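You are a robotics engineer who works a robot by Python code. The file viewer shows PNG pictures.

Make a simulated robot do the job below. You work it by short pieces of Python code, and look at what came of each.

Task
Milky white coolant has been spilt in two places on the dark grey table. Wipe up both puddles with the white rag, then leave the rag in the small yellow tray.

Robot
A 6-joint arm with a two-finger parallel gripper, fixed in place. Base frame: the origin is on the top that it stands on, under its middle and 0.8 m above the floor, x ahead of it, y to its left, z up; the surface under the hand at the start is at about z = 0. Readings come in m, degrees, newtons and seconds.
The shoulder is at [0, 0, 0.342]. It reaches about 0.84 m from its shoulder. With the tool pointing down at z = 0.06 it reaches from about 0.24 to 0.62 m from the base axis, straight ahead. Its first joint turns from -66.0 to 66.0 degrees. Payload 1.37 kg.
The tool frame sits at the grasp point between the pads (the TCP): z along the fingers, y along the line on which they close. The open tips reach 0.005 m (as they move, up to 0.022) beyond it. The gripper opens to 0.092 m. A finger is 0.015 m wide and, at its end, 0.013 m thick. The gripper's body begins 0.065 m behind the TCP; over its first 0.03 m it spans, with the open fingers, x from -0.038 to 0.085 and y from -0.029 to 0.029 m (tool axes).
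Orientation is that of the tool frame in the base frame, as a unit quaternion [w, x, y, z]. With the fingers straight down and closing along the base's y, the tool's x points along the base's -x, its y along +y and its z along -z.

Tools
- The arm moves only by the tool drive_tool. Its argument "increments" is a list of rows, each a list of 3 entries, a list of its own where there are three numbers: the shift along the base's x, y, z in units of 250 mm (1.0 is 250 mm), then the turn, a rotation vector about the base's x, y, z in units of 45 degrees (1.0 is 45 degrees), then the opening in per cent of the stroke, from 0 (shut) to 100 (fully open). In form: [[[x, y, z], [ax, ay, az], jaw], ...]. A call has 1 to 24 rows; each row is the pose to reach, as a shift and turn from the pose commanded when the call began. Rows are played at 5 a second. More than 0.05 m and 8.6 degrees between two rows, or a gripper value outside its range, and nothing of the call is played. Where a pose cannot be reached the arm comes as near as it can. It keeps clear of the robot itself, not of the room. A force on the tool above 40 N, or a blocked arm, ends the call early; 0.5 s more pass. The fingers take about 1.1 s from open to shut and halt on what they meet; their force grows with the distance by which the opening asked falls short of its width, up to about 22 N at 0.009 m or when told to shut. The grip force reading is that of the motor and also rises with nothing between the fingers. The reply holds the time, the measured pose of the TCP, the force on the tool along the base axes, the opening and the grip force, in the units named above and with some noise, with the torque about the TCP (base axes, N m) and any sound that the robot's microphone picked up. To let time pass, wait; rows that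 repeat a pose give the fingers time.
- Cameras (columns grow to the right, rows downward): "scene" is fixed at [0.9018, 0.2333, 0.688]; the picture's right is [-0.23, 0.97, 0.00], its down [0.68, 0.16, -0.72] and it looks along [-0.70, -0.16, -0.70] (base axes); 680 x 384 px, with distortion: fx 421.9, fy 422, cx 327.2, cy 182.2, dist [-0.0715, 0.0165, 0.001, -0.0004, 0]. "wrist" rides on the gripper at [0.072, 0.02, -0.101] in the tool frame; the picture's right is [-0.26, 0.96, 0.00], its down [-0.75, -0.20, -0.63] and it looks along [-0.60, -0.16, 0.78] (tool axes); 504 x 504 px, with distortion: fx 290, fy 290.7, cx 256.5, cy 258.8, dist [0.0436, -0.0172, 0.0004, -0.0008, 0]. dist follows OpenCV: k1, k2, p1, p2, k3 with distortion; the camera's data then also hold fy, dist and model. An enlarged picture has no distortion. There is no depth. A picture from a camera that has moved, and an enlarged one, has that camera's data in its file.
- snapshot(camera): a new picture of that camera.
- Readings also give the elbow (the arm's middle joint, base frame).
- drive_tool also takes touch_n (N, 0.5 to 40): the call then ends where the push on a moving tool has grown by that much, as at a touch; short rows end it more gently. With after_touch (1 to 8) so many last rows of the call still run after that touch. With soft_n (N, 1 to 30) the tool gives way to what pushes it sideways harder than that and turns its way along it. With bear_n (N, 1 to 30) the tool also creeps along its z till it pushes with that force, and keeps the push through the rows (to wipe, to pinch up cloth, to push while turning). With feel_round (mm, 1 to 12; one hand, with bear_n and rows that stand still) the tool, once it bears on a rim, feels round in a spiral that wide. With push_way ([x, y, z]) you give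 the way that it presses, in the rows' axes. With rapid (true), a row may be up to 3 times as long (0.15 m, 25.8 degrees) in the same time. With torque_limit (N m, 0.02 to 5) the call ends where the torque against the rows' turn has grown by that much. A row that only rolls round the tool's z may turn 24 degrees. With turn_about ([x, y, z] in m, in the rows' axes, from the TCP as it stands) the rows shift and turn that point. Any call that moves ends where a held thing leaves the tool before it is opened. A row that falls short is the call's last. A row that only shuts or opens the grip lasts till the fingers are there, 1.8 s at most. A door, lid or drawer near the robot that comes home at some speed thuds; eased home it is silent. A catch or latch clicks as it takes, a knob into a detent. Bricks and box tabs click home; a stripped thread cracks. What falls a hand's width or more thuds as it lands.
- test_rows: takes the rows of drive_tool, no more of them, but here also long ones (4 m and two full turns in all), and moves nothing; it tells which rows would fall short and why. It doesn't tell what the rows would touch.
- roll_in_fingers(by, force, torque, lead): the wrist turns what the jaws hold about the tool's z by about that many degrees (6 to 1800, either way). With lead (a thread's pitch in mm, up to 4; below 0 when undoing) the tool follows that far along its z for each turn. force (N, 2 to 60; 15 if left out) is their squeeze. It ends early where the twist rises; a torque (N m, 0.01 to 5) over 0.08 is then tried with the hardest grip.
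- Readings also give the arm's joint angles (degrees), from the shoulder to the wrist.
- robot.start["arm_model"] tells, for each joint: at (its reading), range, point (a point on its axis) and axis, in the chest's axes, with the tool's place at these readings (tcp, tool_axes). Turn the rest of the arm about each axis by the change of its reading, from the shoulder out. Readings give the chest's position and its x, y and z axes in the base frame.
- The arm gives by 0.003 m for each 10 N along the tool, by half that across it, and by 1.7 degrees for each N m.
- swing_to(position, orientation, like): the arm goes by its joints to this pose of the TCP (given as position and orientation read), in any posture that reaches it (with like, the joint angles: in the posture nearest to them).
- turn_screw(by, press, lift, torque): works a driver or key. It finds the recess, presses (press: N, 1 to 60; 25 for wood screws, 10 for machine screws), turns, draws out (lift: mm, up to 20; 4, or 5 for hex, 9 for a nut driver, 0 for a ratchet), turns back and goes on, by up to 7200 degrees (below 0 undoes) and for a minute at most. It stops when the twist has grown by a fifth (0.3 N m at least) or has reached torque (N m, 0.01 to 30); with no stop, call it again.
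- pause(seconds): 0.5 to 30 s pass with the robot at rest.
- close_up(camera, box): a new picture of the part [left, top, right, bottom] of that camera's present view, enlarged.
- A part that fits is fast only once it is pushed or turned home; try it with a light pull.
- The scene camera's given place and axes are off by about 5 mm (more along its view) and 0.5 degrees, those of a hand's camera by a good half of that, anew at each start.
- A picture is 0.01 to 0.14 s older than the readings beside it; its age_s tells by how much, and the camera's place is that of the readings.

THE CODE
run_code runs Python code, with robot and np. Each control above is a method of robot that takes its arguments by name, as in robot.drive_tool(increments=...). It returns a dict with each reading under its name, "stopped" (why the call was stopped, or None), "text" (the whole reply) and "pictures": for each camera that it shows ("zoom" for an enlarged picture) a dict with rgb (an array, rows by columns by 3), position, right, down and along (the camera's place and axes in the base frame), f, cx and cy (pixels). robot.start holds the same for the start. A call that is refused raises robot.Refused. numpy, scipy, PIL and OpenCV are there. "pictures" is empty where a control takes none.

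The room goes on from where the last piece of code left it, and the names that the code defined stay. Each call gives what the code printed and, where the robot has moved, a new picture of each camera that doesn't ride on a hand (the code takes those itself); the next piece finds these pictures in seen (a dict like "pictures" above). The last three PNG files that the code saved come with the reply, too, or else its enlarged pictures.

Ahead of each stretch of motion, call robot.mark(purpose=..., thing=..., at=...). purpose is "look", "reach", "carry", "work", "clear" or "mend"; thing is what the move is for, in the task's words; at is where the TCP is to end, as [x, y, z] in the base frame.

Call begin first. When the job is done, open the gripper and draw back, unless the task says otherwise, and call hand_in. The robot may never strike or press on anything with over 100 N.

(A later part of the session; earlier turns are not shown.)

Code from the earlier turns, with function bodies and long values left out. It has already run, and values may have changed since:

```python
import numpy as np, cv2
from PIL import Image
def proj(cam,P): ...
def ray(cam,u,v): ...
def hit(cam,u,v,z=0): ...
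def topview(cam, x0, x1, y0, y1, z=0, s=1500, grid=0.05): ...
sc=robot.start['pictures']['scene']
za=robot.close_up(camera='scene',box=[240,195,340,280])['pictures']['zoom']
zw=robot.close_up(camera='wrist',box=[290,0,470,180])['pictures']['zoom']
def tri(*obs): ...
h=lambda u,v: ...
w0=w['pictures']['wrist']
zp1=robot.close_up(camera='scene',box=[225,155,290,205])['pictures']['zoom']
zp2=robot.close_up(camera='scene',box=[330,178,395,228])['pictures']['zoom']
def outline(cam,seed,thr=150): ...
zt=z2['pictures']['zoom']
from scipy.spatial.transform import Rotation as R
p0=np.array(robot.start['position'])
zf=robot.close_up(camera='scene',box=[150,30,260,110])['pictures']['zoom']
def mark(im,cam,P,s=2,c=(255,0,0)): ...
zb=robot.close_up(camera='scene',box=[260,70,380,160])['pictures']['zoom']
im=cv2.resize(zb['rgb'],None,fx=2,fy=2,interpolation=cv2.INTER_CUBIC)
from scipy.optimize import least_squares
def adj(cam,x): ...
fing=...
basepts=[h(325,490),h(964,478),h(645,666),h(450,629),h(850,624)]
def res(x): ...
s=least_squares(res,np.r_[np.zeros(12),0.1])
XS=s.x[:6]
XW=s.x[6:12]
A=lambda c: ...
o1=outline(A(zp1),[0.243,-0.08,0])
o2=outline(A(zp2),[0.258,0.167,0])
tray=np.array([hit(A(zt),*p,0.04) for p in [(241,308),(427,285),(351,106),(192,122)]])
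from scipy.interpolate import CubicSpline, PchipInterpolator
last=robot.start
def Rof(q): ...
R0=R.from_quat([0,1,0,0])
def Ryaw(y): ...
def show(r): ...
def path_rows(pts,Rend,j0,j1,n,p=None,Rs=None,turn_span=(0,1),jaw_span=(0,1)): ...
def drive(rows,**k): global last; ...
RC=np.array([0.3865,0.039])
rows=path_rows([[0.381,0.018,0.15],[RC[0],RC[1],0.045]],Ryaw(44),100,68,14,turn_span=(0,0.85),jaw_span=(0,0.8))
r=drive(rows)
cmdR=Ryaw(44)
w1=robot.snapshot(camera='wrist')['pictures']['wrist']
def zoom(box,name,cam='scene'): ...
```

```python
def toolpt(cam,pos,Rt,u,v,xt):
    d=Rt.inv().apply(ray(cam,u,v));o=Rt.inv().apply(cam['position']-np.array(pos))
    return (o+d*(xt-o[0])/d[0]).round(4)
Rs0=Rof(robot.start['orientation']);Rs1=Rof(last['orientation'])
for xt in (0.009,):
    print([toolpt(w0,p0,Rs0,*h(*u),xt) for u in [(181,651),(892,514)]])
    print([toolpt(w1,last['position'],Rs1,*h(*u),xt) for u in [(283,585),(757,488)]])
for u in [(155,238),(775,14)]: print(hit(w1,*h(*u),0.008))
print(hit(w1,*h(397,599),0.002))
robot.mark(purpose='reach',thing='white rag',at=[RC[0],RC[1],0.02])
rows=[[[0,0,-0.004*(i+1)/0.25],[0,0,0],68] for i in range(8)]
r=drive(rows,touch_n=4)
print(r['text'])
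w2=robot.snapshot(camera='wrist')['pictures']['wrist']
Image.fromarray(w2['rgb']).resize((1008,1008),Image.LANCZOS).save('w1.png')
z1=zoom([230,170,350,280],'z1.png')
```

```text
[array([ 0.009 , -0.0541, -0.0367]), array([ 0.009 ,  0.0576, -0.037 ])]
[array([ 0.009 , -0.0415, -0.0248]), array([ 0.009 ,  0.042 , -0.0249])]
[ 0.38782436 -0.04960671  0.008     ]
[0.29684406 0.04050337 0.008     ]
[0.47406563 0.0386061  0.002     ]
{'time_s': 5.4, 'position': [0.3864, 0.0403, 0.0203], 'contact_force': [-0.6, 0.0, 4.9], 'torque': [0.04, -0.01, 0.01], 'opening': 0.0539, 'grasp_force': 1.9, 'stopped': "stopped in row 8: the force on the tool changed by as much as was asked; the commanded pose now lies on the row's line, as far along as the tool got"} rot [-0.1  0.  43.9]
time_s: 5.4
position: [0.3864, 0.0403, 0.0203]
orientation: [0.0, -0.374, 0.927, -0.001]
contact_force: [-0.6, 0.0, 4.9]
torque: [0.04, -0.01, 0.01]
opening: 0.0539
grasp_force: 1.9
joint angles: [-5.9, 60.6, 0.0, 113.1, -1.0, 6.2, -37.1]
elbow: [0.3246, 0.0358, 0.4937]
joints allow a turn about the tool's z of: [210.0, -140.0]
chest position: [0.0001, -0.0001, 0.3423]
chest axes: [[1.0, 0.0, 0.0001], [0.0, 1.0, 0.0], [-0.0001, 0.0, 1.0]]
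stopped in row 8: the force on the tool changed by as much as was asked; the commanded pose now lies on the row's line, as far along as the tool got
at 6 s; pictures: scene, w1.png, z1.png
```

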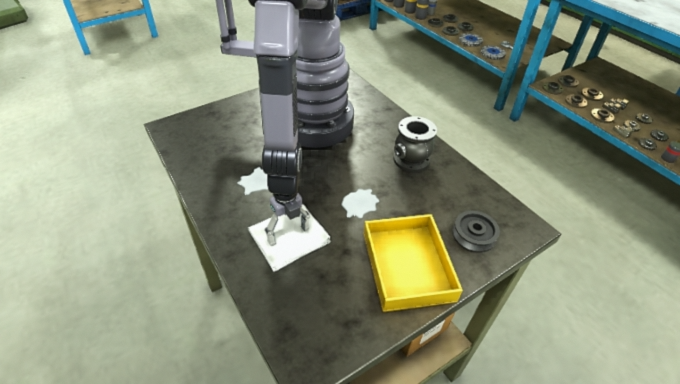

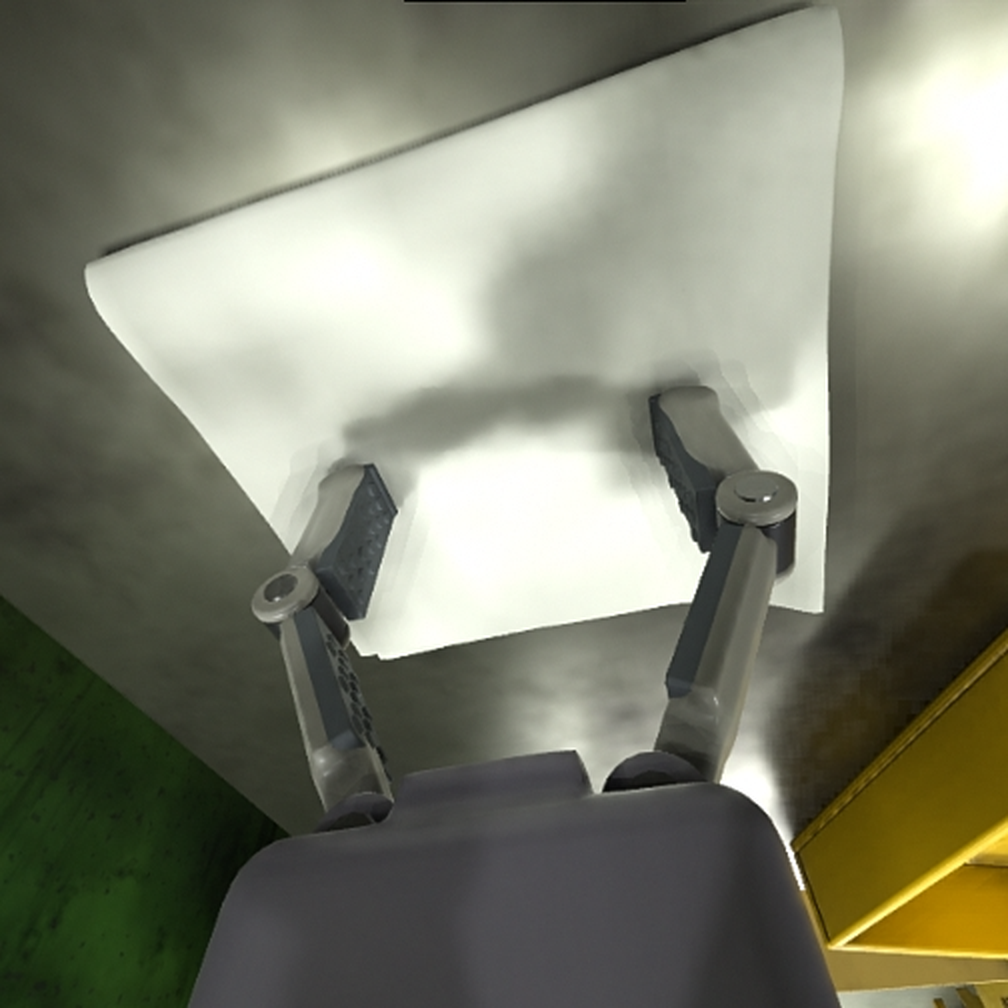

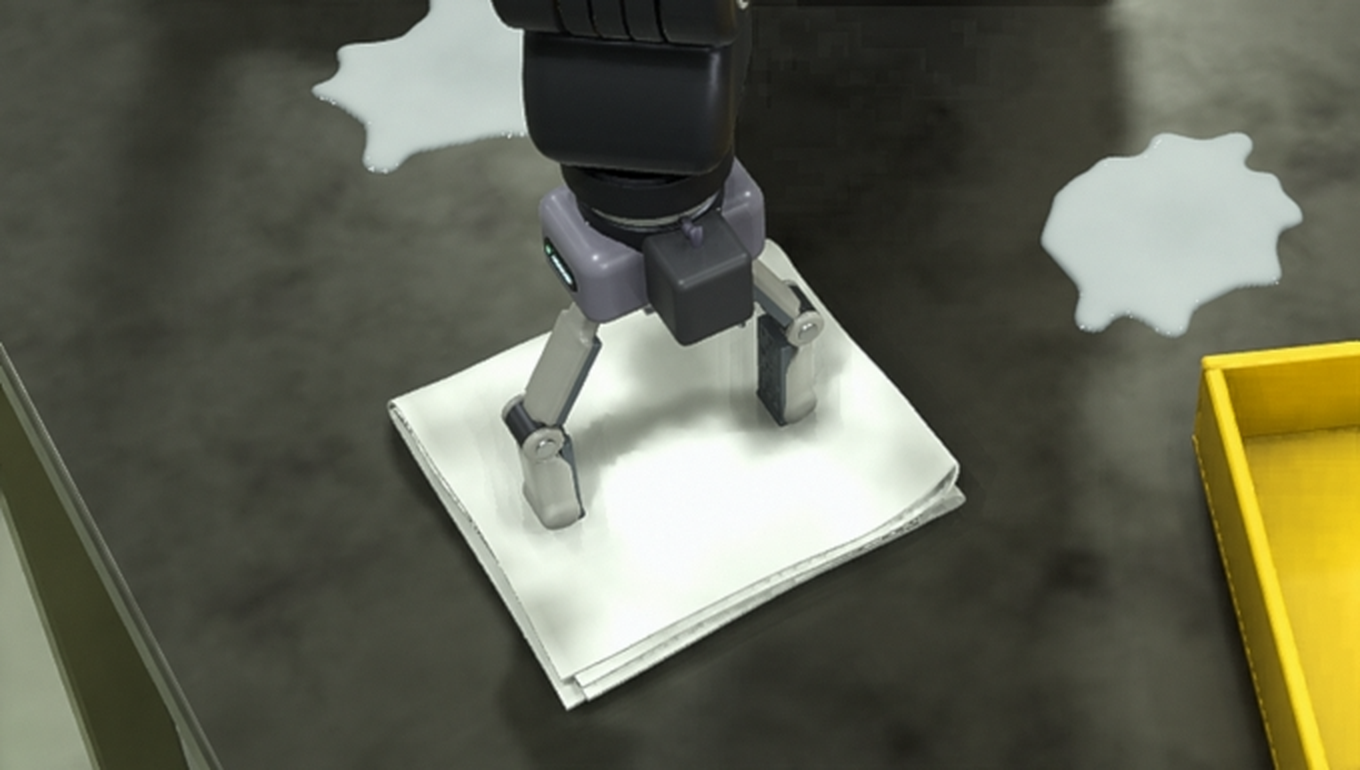

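```python
ext=lambda w:0.046-np.sqrt(0.046**2-((max(w,0.021)-0.021)/2)**2)
js=[62,54,46,38,28,18,8,0,0,0]
rows=[[[0,0,float(0.65*(ext(0.0628)-ext(j*0.00092))/0.25)],[0,0,0],j] for j in js]
robot.mark(purpose='reach',thing='white rag',at=[RC[0],RC[1],0.025])
r=drive(rows,bear_n=6)
print(r['text'])
w2=robot.snapshot(camera='wrist')['pictures']['wrist']
Image.fromarray(w2['rgb']).resize((1008,1008),Image.LANCZOS).save('w1.png')
z1=zoom([230,170,350,280],'z1.png')
```

```text
{'time_s': 10.2, 'position': [0.3855, 0.0395, 0.0256], 'contact_force': [-0.4, 0.6, 5.4], 'torque': [0.04, -0.03, 0.02], 'opening': 0.0053, 'grasp_force': 21.5, 'stopped': None} rot [-0.2 -0.1 43.9]
time_s: 10.2
position: [0.3855, 0.0395, 0.0256]
orientation: [0.001, -0.374, 0.927, -0.002]
contact_force: [-0.4, 0.6, 5.4]
mean force: [0.14, -0.6, 6.1]
torque: [0.04, -0.03, 0.02]
opening: 0.0053
grasp_force: 21.5
joint angles: [-5.9, 59.9, 0.0, 113.5, -1.2, 6.5, -36.9]
elbow: [0.3259, 0.0329, 0.4933]
joints allow a turn about the tool's z of: [210.0, -140.0]
chest position: [0.0001, -0.0001, 0.3423]
chest axes: [[1.0, 0.0, 0.0001], [0.0, 1.0, 0.0], [-0.0001, 0.0, 1.0]]
at 10 s; pictures: scene, w1.png, z1.png
```

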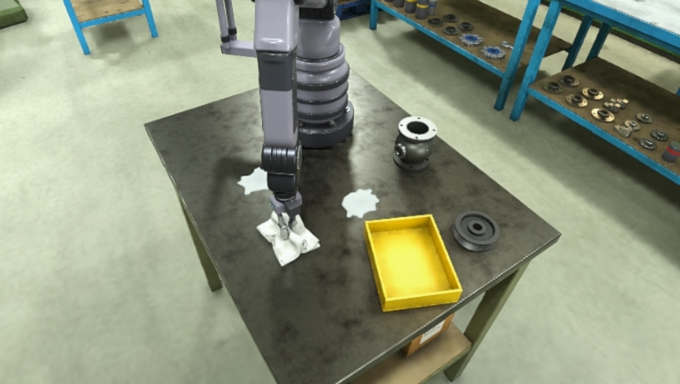

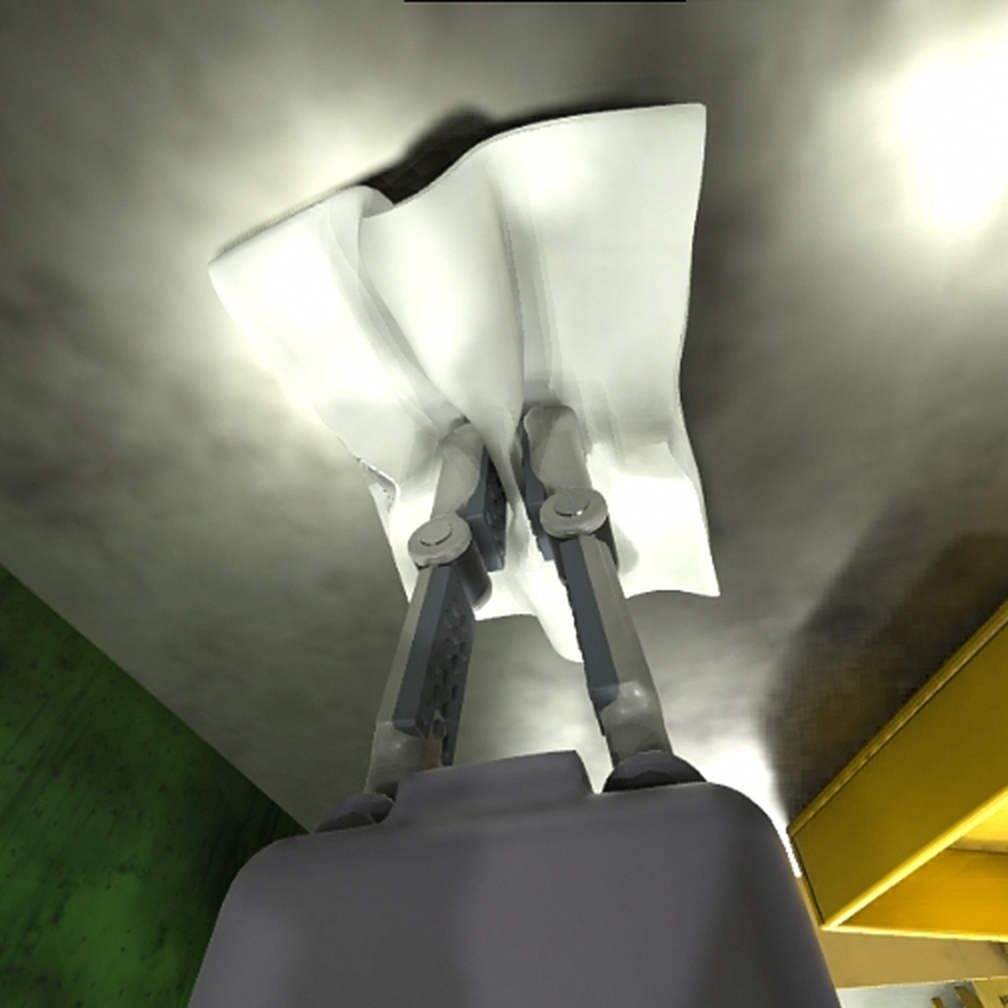

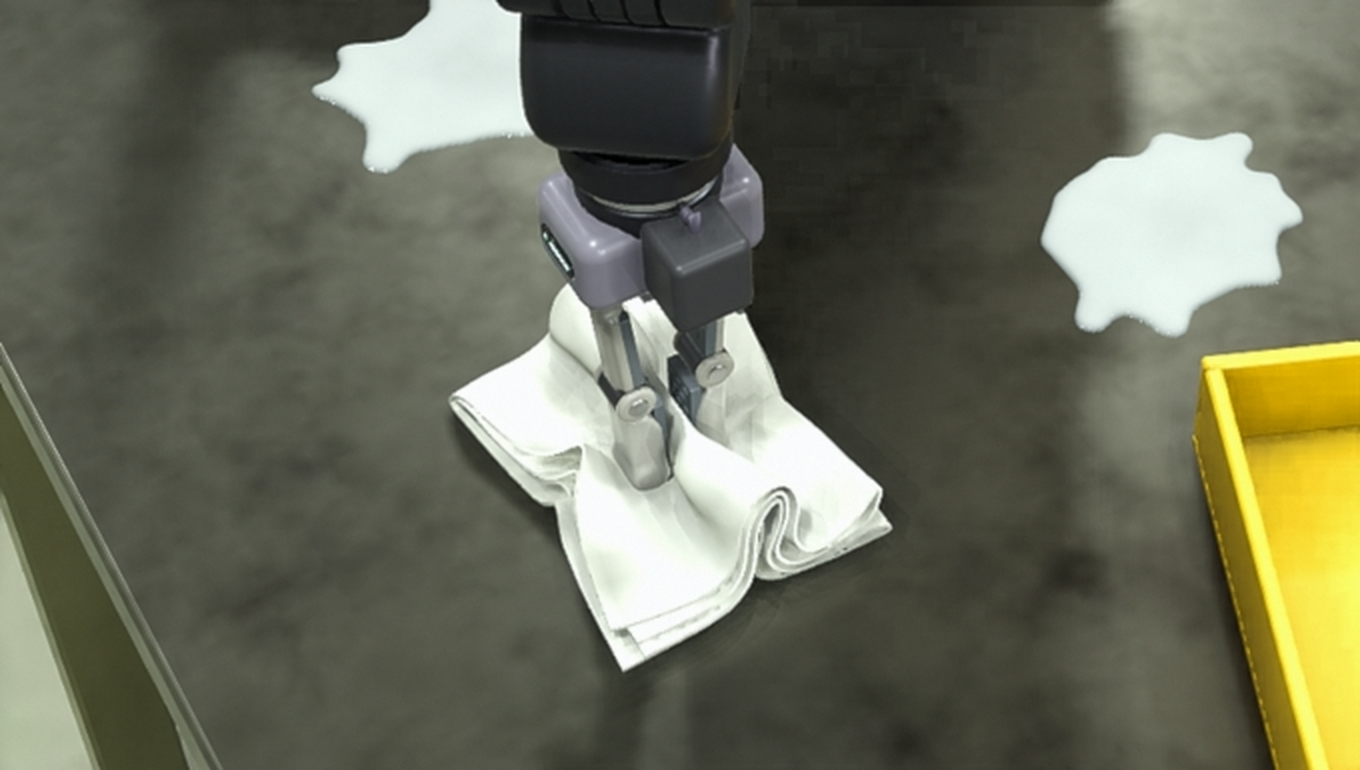

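```python
C1=np.array([0.243,-0.076])
rows=path_rows([[0.372,0.029,0.052],[0.315,-0.018,0.064],[0.258,-0.064,0.058],[C1[0],C1[1],0.042]],Ryaw(44),0,0,12)
print(robot.test_rows(increments=rows)['text'])
robot.mark(purpose='carry',thing='white rag to the first puddle',at=[C1[0],C1[1],0.026])
r=drive(rows)
w2=robot.snapshot(camera='wrist')['pictures']['wrist']
Image.fromarray(w2['rgb']).resize((1008,1008),Image.LANCZOS).save('w1.png')
z1=zoom([205,135,325,235],'z1.png')
```

```text
every row is in reach
{'time_s': 13.0, 'position': [0.2437, -0.0766, 0.0389], 'contact_force': [-0.1, -0.3, 0.0], 'torque': [-0.04, -0.03, 0.02], 'opening': 0.0053, 'grasp_force': 21.9, 'stopped': None} rot [-0.1  0.  43.9]
at 13 s; pictures: scene, w1.png, z1.png
```

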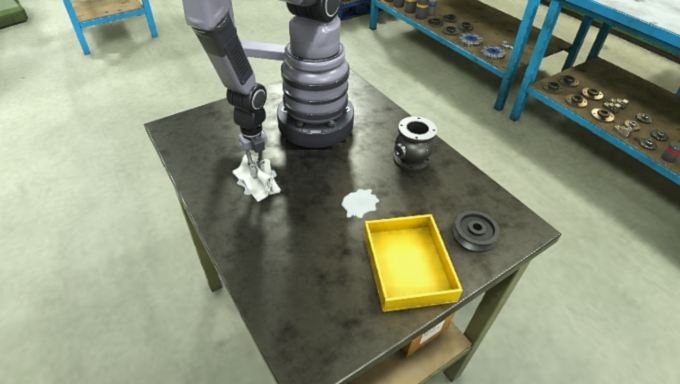

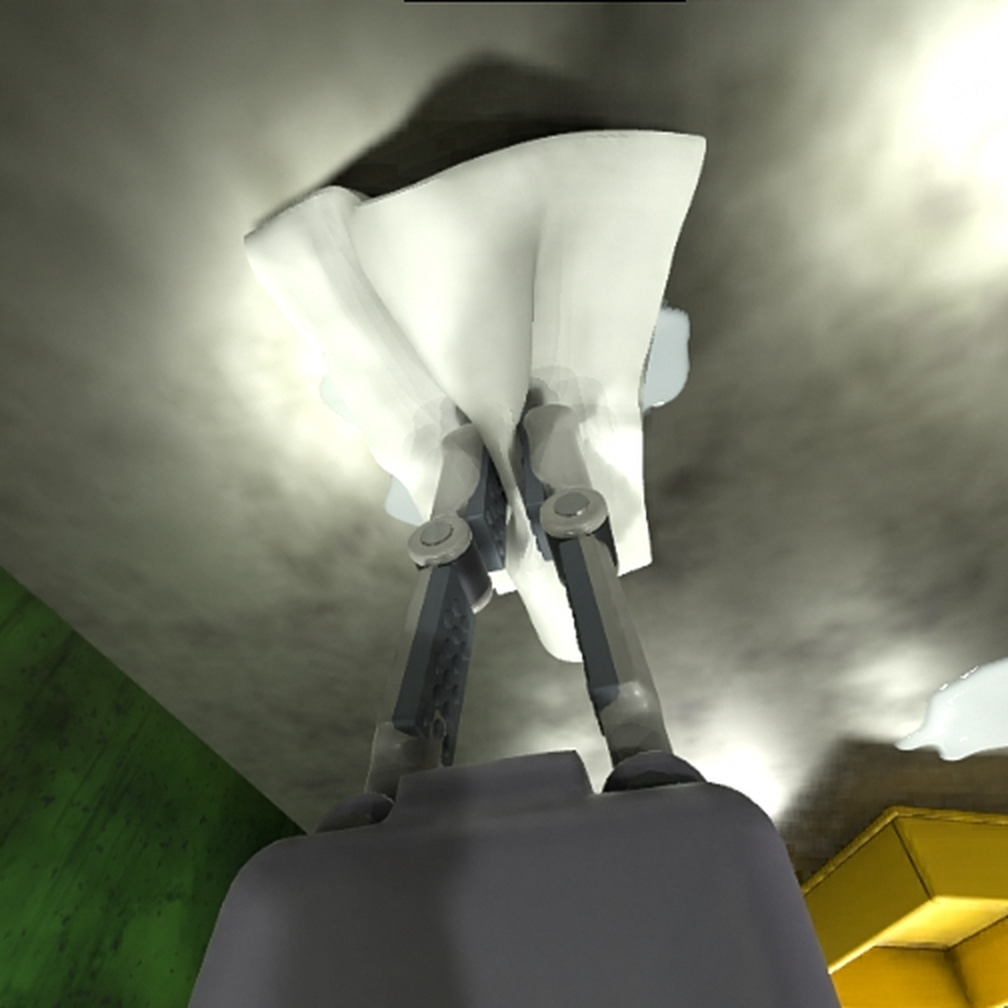

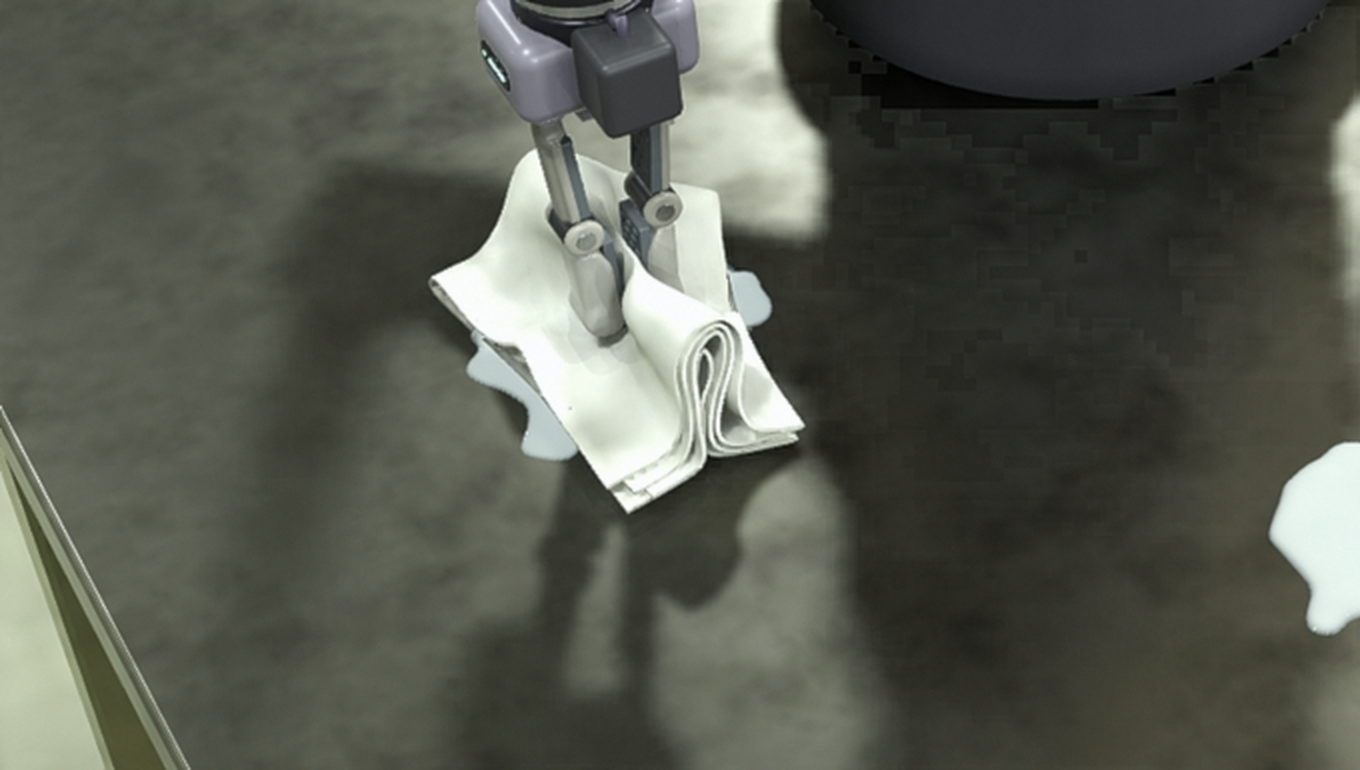

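```python
p=np.array(last['position'])
for rr in (0.212,0.216,0.22,0.224):
    tgt=np.r_[rr*np.array([np.cos(-0.3),np.sin(-0.3)]),0.023]
    print(rr,robot.test_rows(increments=[[list((tgt-p)/0.25),[0,0,0],0]])['text'][:90])
def xyrows(XY,p,dz=None,yaw=None):
    n=len(XY);dz=np.zeros(n) if dz is None else dz; yaw=np.zeros(n) if yaw is None else yaw
    return [[[float((q[0]-p[0])/0.25),float((q[1]-p[1])/0.25),float(z/0.25)],[0,0,float(y/45)],0] for q,z,y in zip(XY,dz,yaw)]
def keep_out(XY,rmin=0.222):
    XY=np.array(XY,float);rr=np.linalg.norm(XY,axis=1)
    return XY*(np.maximum(rr,rmin)/rr)[:,None]
P1=np.array([0.2465,-0.0765])
t=np.arange(1,21)/20
ang=np.radians(180+540*t**0.8); rad=0.003+0.022*t**0.7
XY=np.vstack([np.tile(p[:2],(4,1)),P1+np.c_[rad*np.cos(ang),rad*np.sin(ang)]])
XY=keep_out(XY)
dz=np.r_[-0.002,-0.004,np.full(22,-0.005)]
rows=xyrows(XY,p,dz)
print(np.linalg.norm(np.diff(XY,axis=0),axis=1).round(3))
print(robot.test_rows(increments=rows)['text'])
robot.mark(purpose='work',thing='wipe the first puddle with the white rag',at=[float(XY[-1,0]),float(XY[-1,1]),0.026])
r=drive(rows,bear_n=5)
print(r['text'])
w2=robot.snapshot(camera='wrist')['pictures']['wrist']
Image.fromarray(w2['rgb']).resize((1008,1008),Image.LANCZOS).save('w1.png')
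z1=zoom([205,135,325,235],'z1.png')
```

```text
0.212 would fall short: row 1 (row 1: joint 3 at its end (1 is at the shoulder); short by 0.009 
0.216 would fall short: row 1 (row 1: joint 3 at its end (1 is at the shoulder); short by 0.005 
0.22 every row is in reach
0.224 every row is in reach
[0.    0.    0.    0.004 0.004 0.005 0.005 0.006 0.006 0.006 0.006 0.007
 0.007 0.007 0.008 0.008 0.008 0.008 0.008 0.009 0.009 0.009 0.009]
every row is in reach
{'time_s': 18.3, 'position': [0.2711, -0.0769, 0.0247], 'contact_force': [-1.3, -1.8, 6.7], 'torque': [-0.07, -0.03, -0.03], 'opening': 0.0053, 'grasp_force': 22.0, 'stopped': None} rot [-0.2  0.1 43.9]
time_s: 18.3
position: [0.2711, -0.0769, 0.0247]
orientation: [-0.001, -0.374, 0.927, -0.002]
contact_force: [-1.3, -1.8, 6.7]
torque: [-0.07, -0.03, -0.03]
opening: 0.0053
grasp_force: 22.0
joint angles: [15.6, 59.2, 0.0, 135.5, 1.1, -14.8, -60.6]
elbow: [0.3118, -0.0882, 0.4987]
joints allow a turn about the tool's z of: [230.0, -110.0]
chest position: [0.0001, -0.0001, 0.3423]
chest axes: [[1.0, 0.0, 0.0], [0.0, 1.0, 0.0], [0.0, 0.0, 1.0]]
at 20 s; pictures: scene, w1.png, z1.png
```

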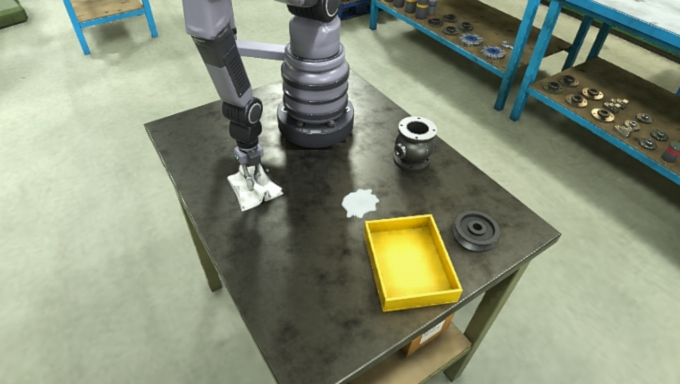

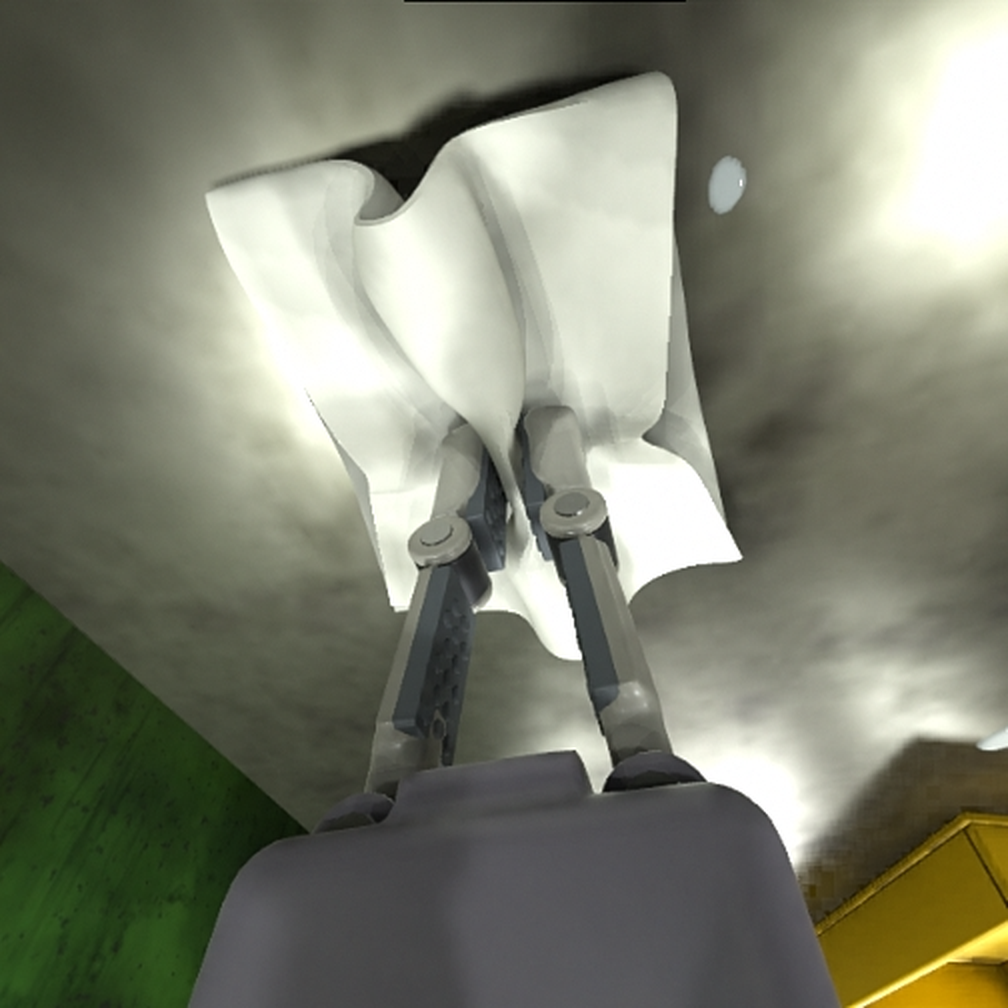

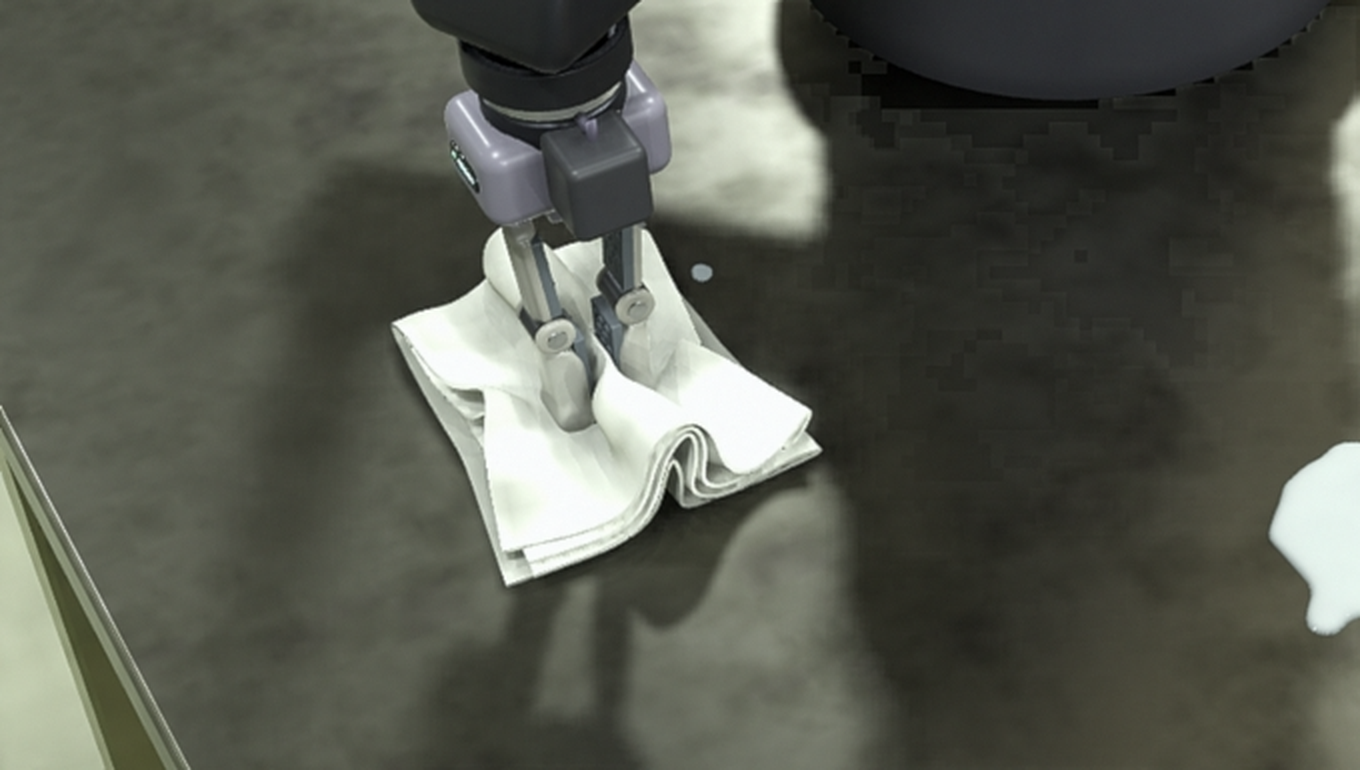

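```python
print('drop',hit(w2,*h(727,185)),hit(A(z1),*h(702,272)))
p=np.array(last['position'])
t=np.arange(1,25)/24
s=t-np.sin(2*np.pi*t)/(2*np.pi)*0.5
ang=np.radians(0+420*s); rad=0.025+0.017*np.clip(s*4,0,1)
XY=keep_out(P1+np.c_[rad*np.cos(ang),rad*np.sin(ang)],0.2225)
rows=xyrows(XY,p)
print(XY.round(3).tolist())
tr=robot.test_rows(increments=rows)['text'];print(tr)
if 'every row' in tr:
    robot.mark(purpose='work',thing='wipe the first puddle with the white rag',at=[float(XY[-1,0]),float(XY[-1,1]),0.025])
    r=drive(rows,bear_n=5)
    w2=robot.snapshot(camera='wrist')['pictures']['wrist']
    Image.fromarray(w2['rgb']).resize((1008,1008),Image.LANCZOS).save('w1.png')
    z1=zoom([205,135,325,235],'z1.png')
```

```text
drop [ 0.20522593 -0.06622247  0.        ] [ 0.20568596 -0.06806724  0.        ]
[[0.273, -0.072], [0.273, -0.068], [0.272, -0.062], [0.27, -0.056], [0.266, -0.049], [0.258, -0.042], [0.246, -0.037], [0.231, -0.037], [0.218, -0.046], [0.213, -0.063], [0.207, -0.08], [0.21, -0.098], [0.223, -0.111], [0.24, -0.118], [0.258, -0.117], [0.273, -0.109], [0.283, -0.098], [0.288, -0.085], [0.288, -0.073], [0.286, -0.063], [0.282, -0.055], [0.278, -0.049], [0.273, -0.044], [0.267, -0.04]]
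every row is in reach
{'time_s': 26.4, 'position': [0.2699, -0.0405, 0.0251], 'contact_force': [2.4, -1.3, 5.5], 'torque': [-0.09, -0.05, -0.01], 'opening': 0.0053, 'grasp_force': 21.9, 'stopped': None} rot [-0.4 -0.1 44. ]
at 26 s; pictures: scene, w1.png, z1.png
```

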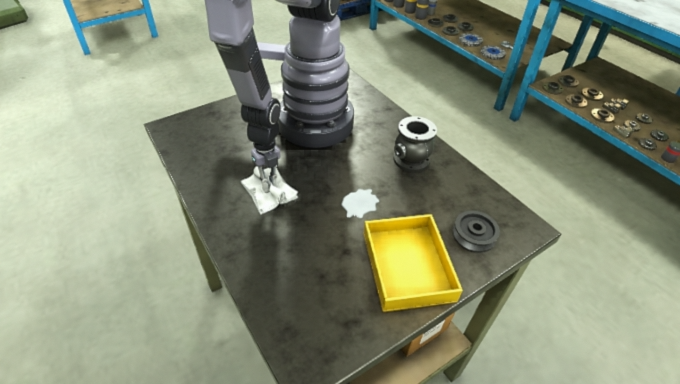

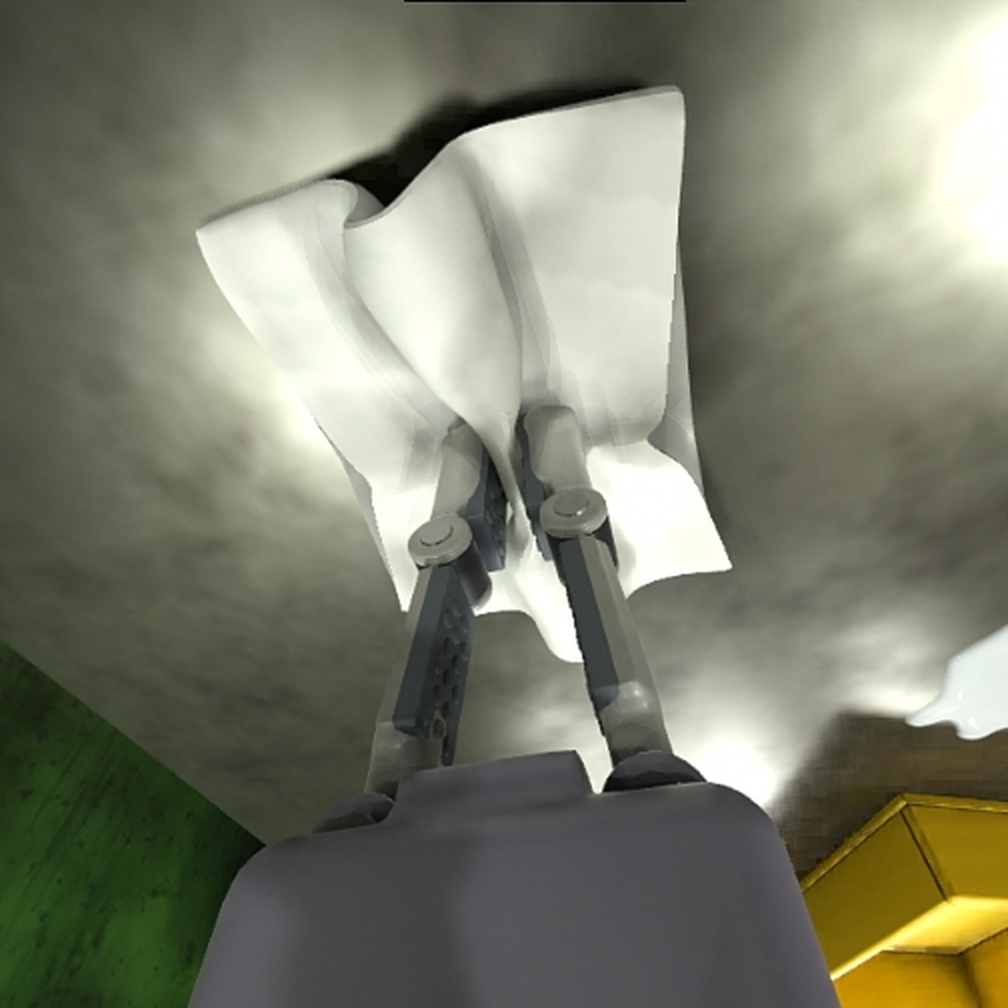

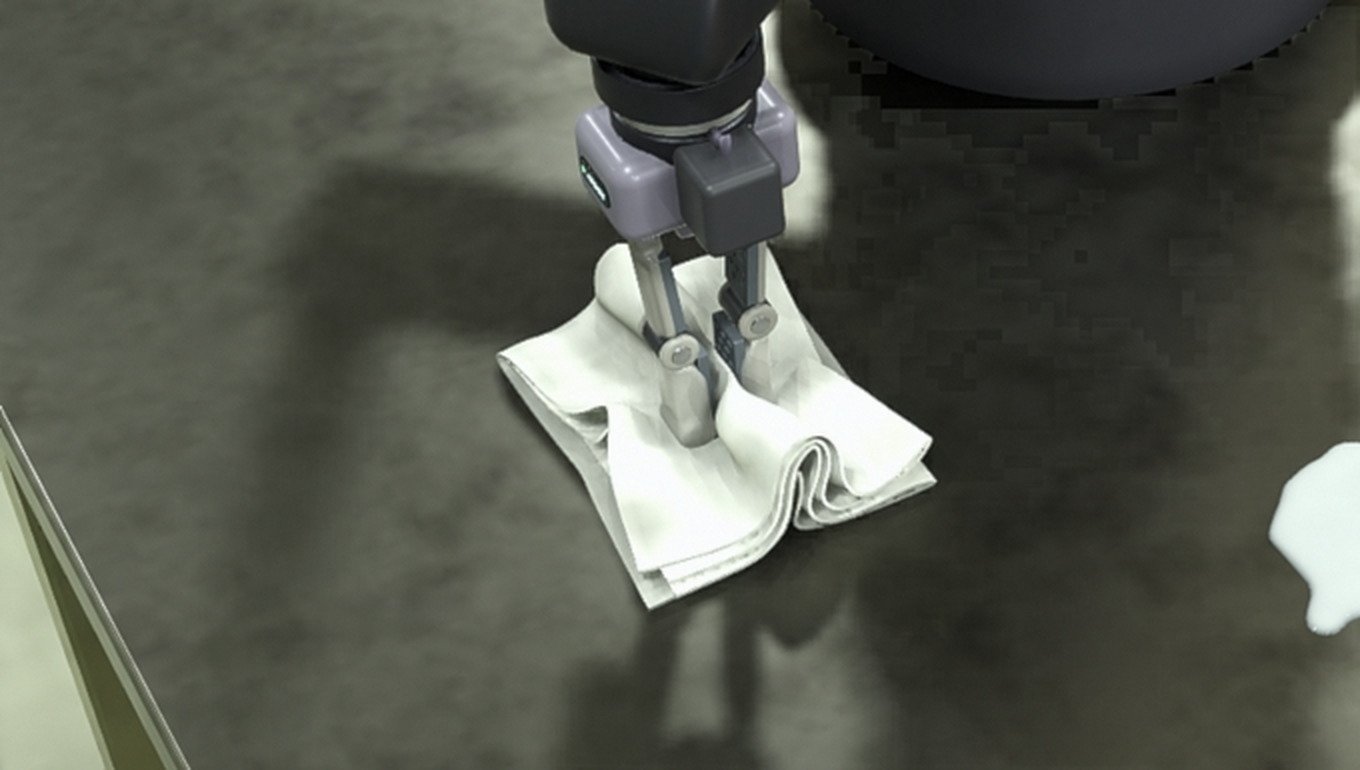

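```python
p=np.array(last['position']);Rt=Rof(last['orientation'])
print('footprint in tool',[Rt.inv().apply(hit(w2,*h(*u),0.004)-p).round(3)[:2] for u in [(198,232),(683,90),(731,568),(402,610)]])
print('footprint in tool',[Rt.inv().apply(hit(A(z1),*h(*u),0.002)-p).round(3)[:2] for u in [(498,358),(937,484),(648,608)]])
print('tray corner by wrist',hit(w2,*h(903,794),0.0),hit(w2,*h(944,901),0.04))
P2=np.array([0.260,0.1645])
C2=np.array([0.257,0.163])
rows=path_rows([[0.269,-0.027,0.053],[0.264,0.06,0.068],[0.258,0.145,0.06],[C2[0],C2[1],0.042]],Ryaw(21),0,0,13,turn_span=(0.15,0.9))
tr=robot.test_rows(increments=rows)['text'];print(tr)
if 'every row' in tr:
    robot.mark(purpose='carry',thing='white rag to the second puddle',at=[C2[0],C2[1],0.026])
    r=drive(rows);cmdR=Ryaw(21)
    w2=robot.snapshot(camera='wrist')['pictures']['wrist']
    Image.fromarray(w2['rgb']).resize((1008,1008),Image.LANCZOS).save('w1.png')
    z1=zoom([205,135,325,235],'z1.png')
    z2=zoom([305,155,425,255],'z2.png')
```

```text
footprint in tool [array([ 0.06 , -0.045]), array([0.058, 0.046]), array([-0.056,  0.05 ]), array([-0.048, -0.047])]
footprint in tool [array([ 0.06 , -0.045]), array([-0.054,  0.044]), array([-0.055, -0.049])]
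tray corner by wrist [0.34331112 0.19167506 0.        ] [0.34591151 0.18667538 0.04      ]
every row is in reach
{'time_s': 29.3, 'position': [0.2534, 0.1635, 0.0404], 'contact_force': [-0.5, 0.0, 0.8], 'torque': [-0.03, 0.0, 0.07], 'opening': 0.0053, 'grasp_force': 21.8, 'stopped': None} rot [ 0.   0.1 21.2]
at 29 s; pictures: scene, w1.png, z1.png, z2.png
```

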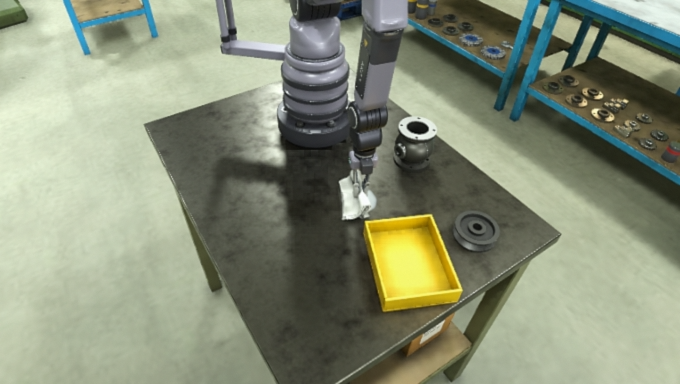

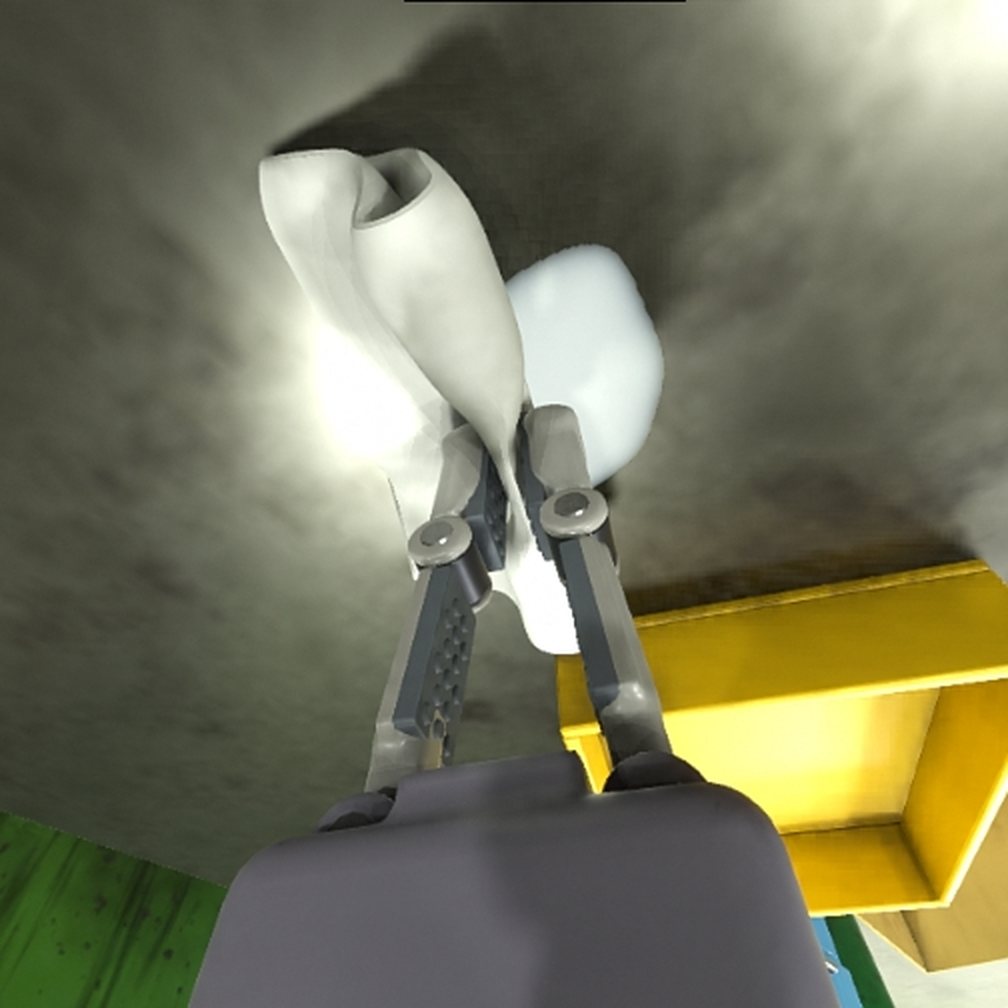

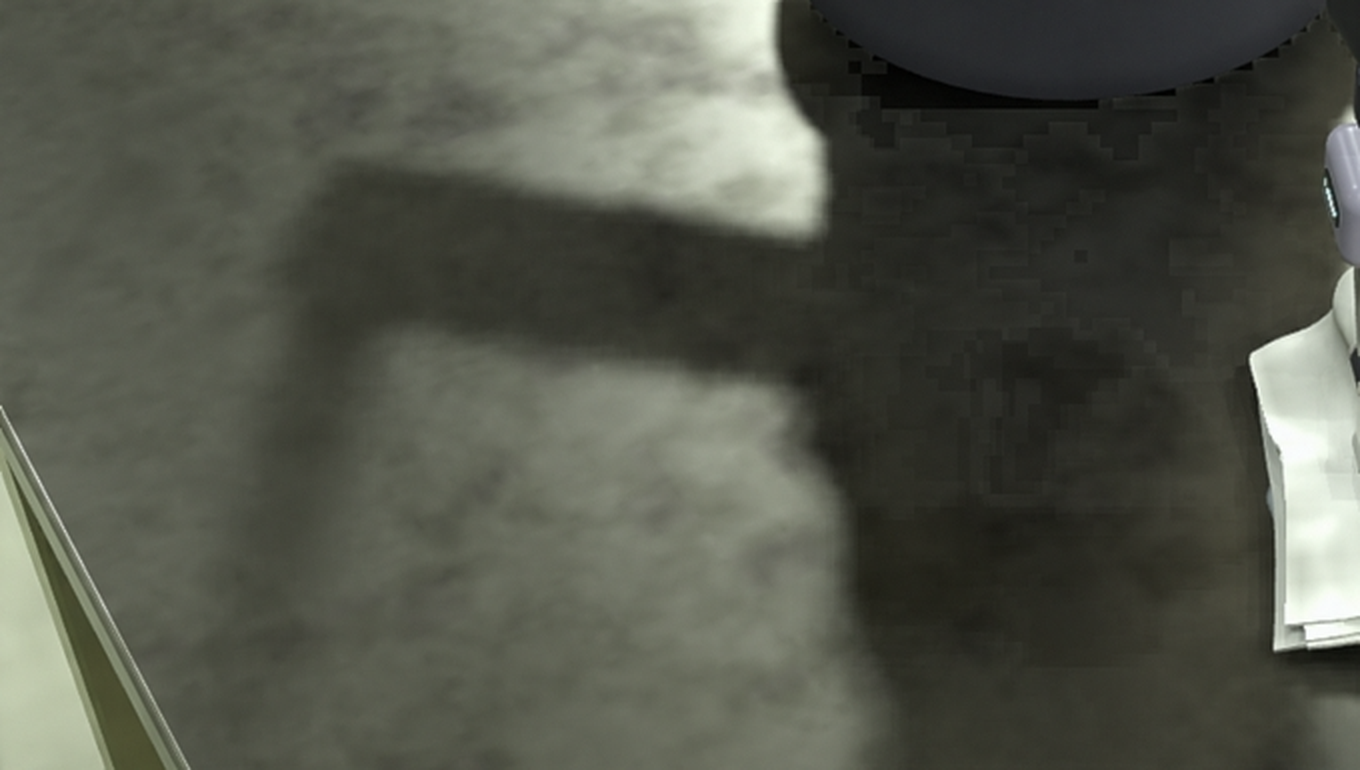

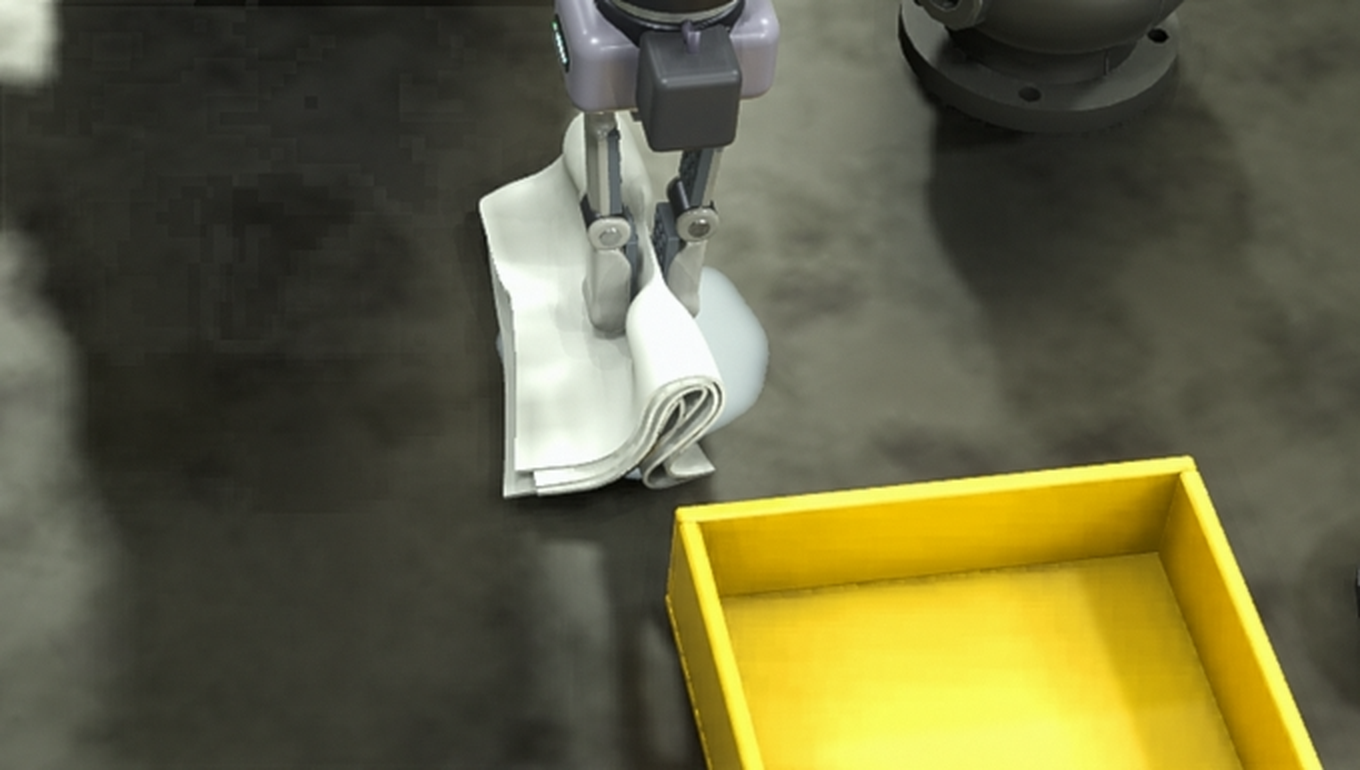

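```python
print('valve base',[hit(A(z2),*h(*u)).round(3) for u in [(900,45),(1180,70),(1050,132)]])
p=np.array(last['position'])
ex=np.array([np.cos(np.radians(21)),np.sin(np.radians(21))]);ey=np.array([-ex[1],ex[0]])
def clipwall(XY,m=0.324):
    XY=np.array(XY);e=np.maximum(XY@ex-m,0);return XY-np.outer(e,ex)
Q2=P2+0.010*ey-0.002*ex
t=np.arange(1,21)/20
ang=np.radians(-90+540*t**0.8); rad=0.003+0.022*t**0.7
XY=Q2+np.outer(rad*np.cos(ang),ex)+np.outer(rad*np.sin(ang),ey)
XY=clipwall(np.vstack([np.tile(p[:2],(4,1)),XY]))
dz=np.r_[-0.002,-0.004,np.full(22,-0.005)]
rows=xyrows(XY,p,dz)
print(np.linalg.norm(np.diff(XY,axis=0),axis=1).round(3))
tr=robot.test_rows(increments=rows)['text'];print(tr)
if 'every row' in tr:
    robot.mark(purpose='work',thing='wipe the second puddle with the white rag',at=[float(XY[-1,0]),float(XY[-1,1]),0.027])
    r=drive(rows,bear_n=5)
    w2=robot.snapshot(camera='wrist')['pictures']['wrist']
    Image.fromarray(w2['rgb']).resize((1008,1008),Image.LANCZOS).save('w1.png')
    z2=zoom([305,155,425,255],'z2.png')
```

```text
valve base [array([ 0.102,  0.223, -0.   ]), array([0.094, 0.311, 0.   ]), array([0.132, 0.273, 0.   ])]
[0.    0.    0.    0.01  0.004 0.005 0.005 0.006 0.006 0.006 0.006 0.007
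 0.007 0.007 0.008 0.008 0.008 0.008 0.008 0.009 0.009 0.009 0.009]
every row is in reach
{'time_s': 34.5, 'position': [0.2471, 0.1982, 0.029], 'contact_force': [1.8, 0.6, 4.4], 'torque': [-0.02, -0.04, 0.07], 'opening': 0.0053, 'grasp_force': 21.9, 'stopped': None} rot [-0.1  0.  21.2]
at 35 s; pictures: scene, w1.png, z2.png
```

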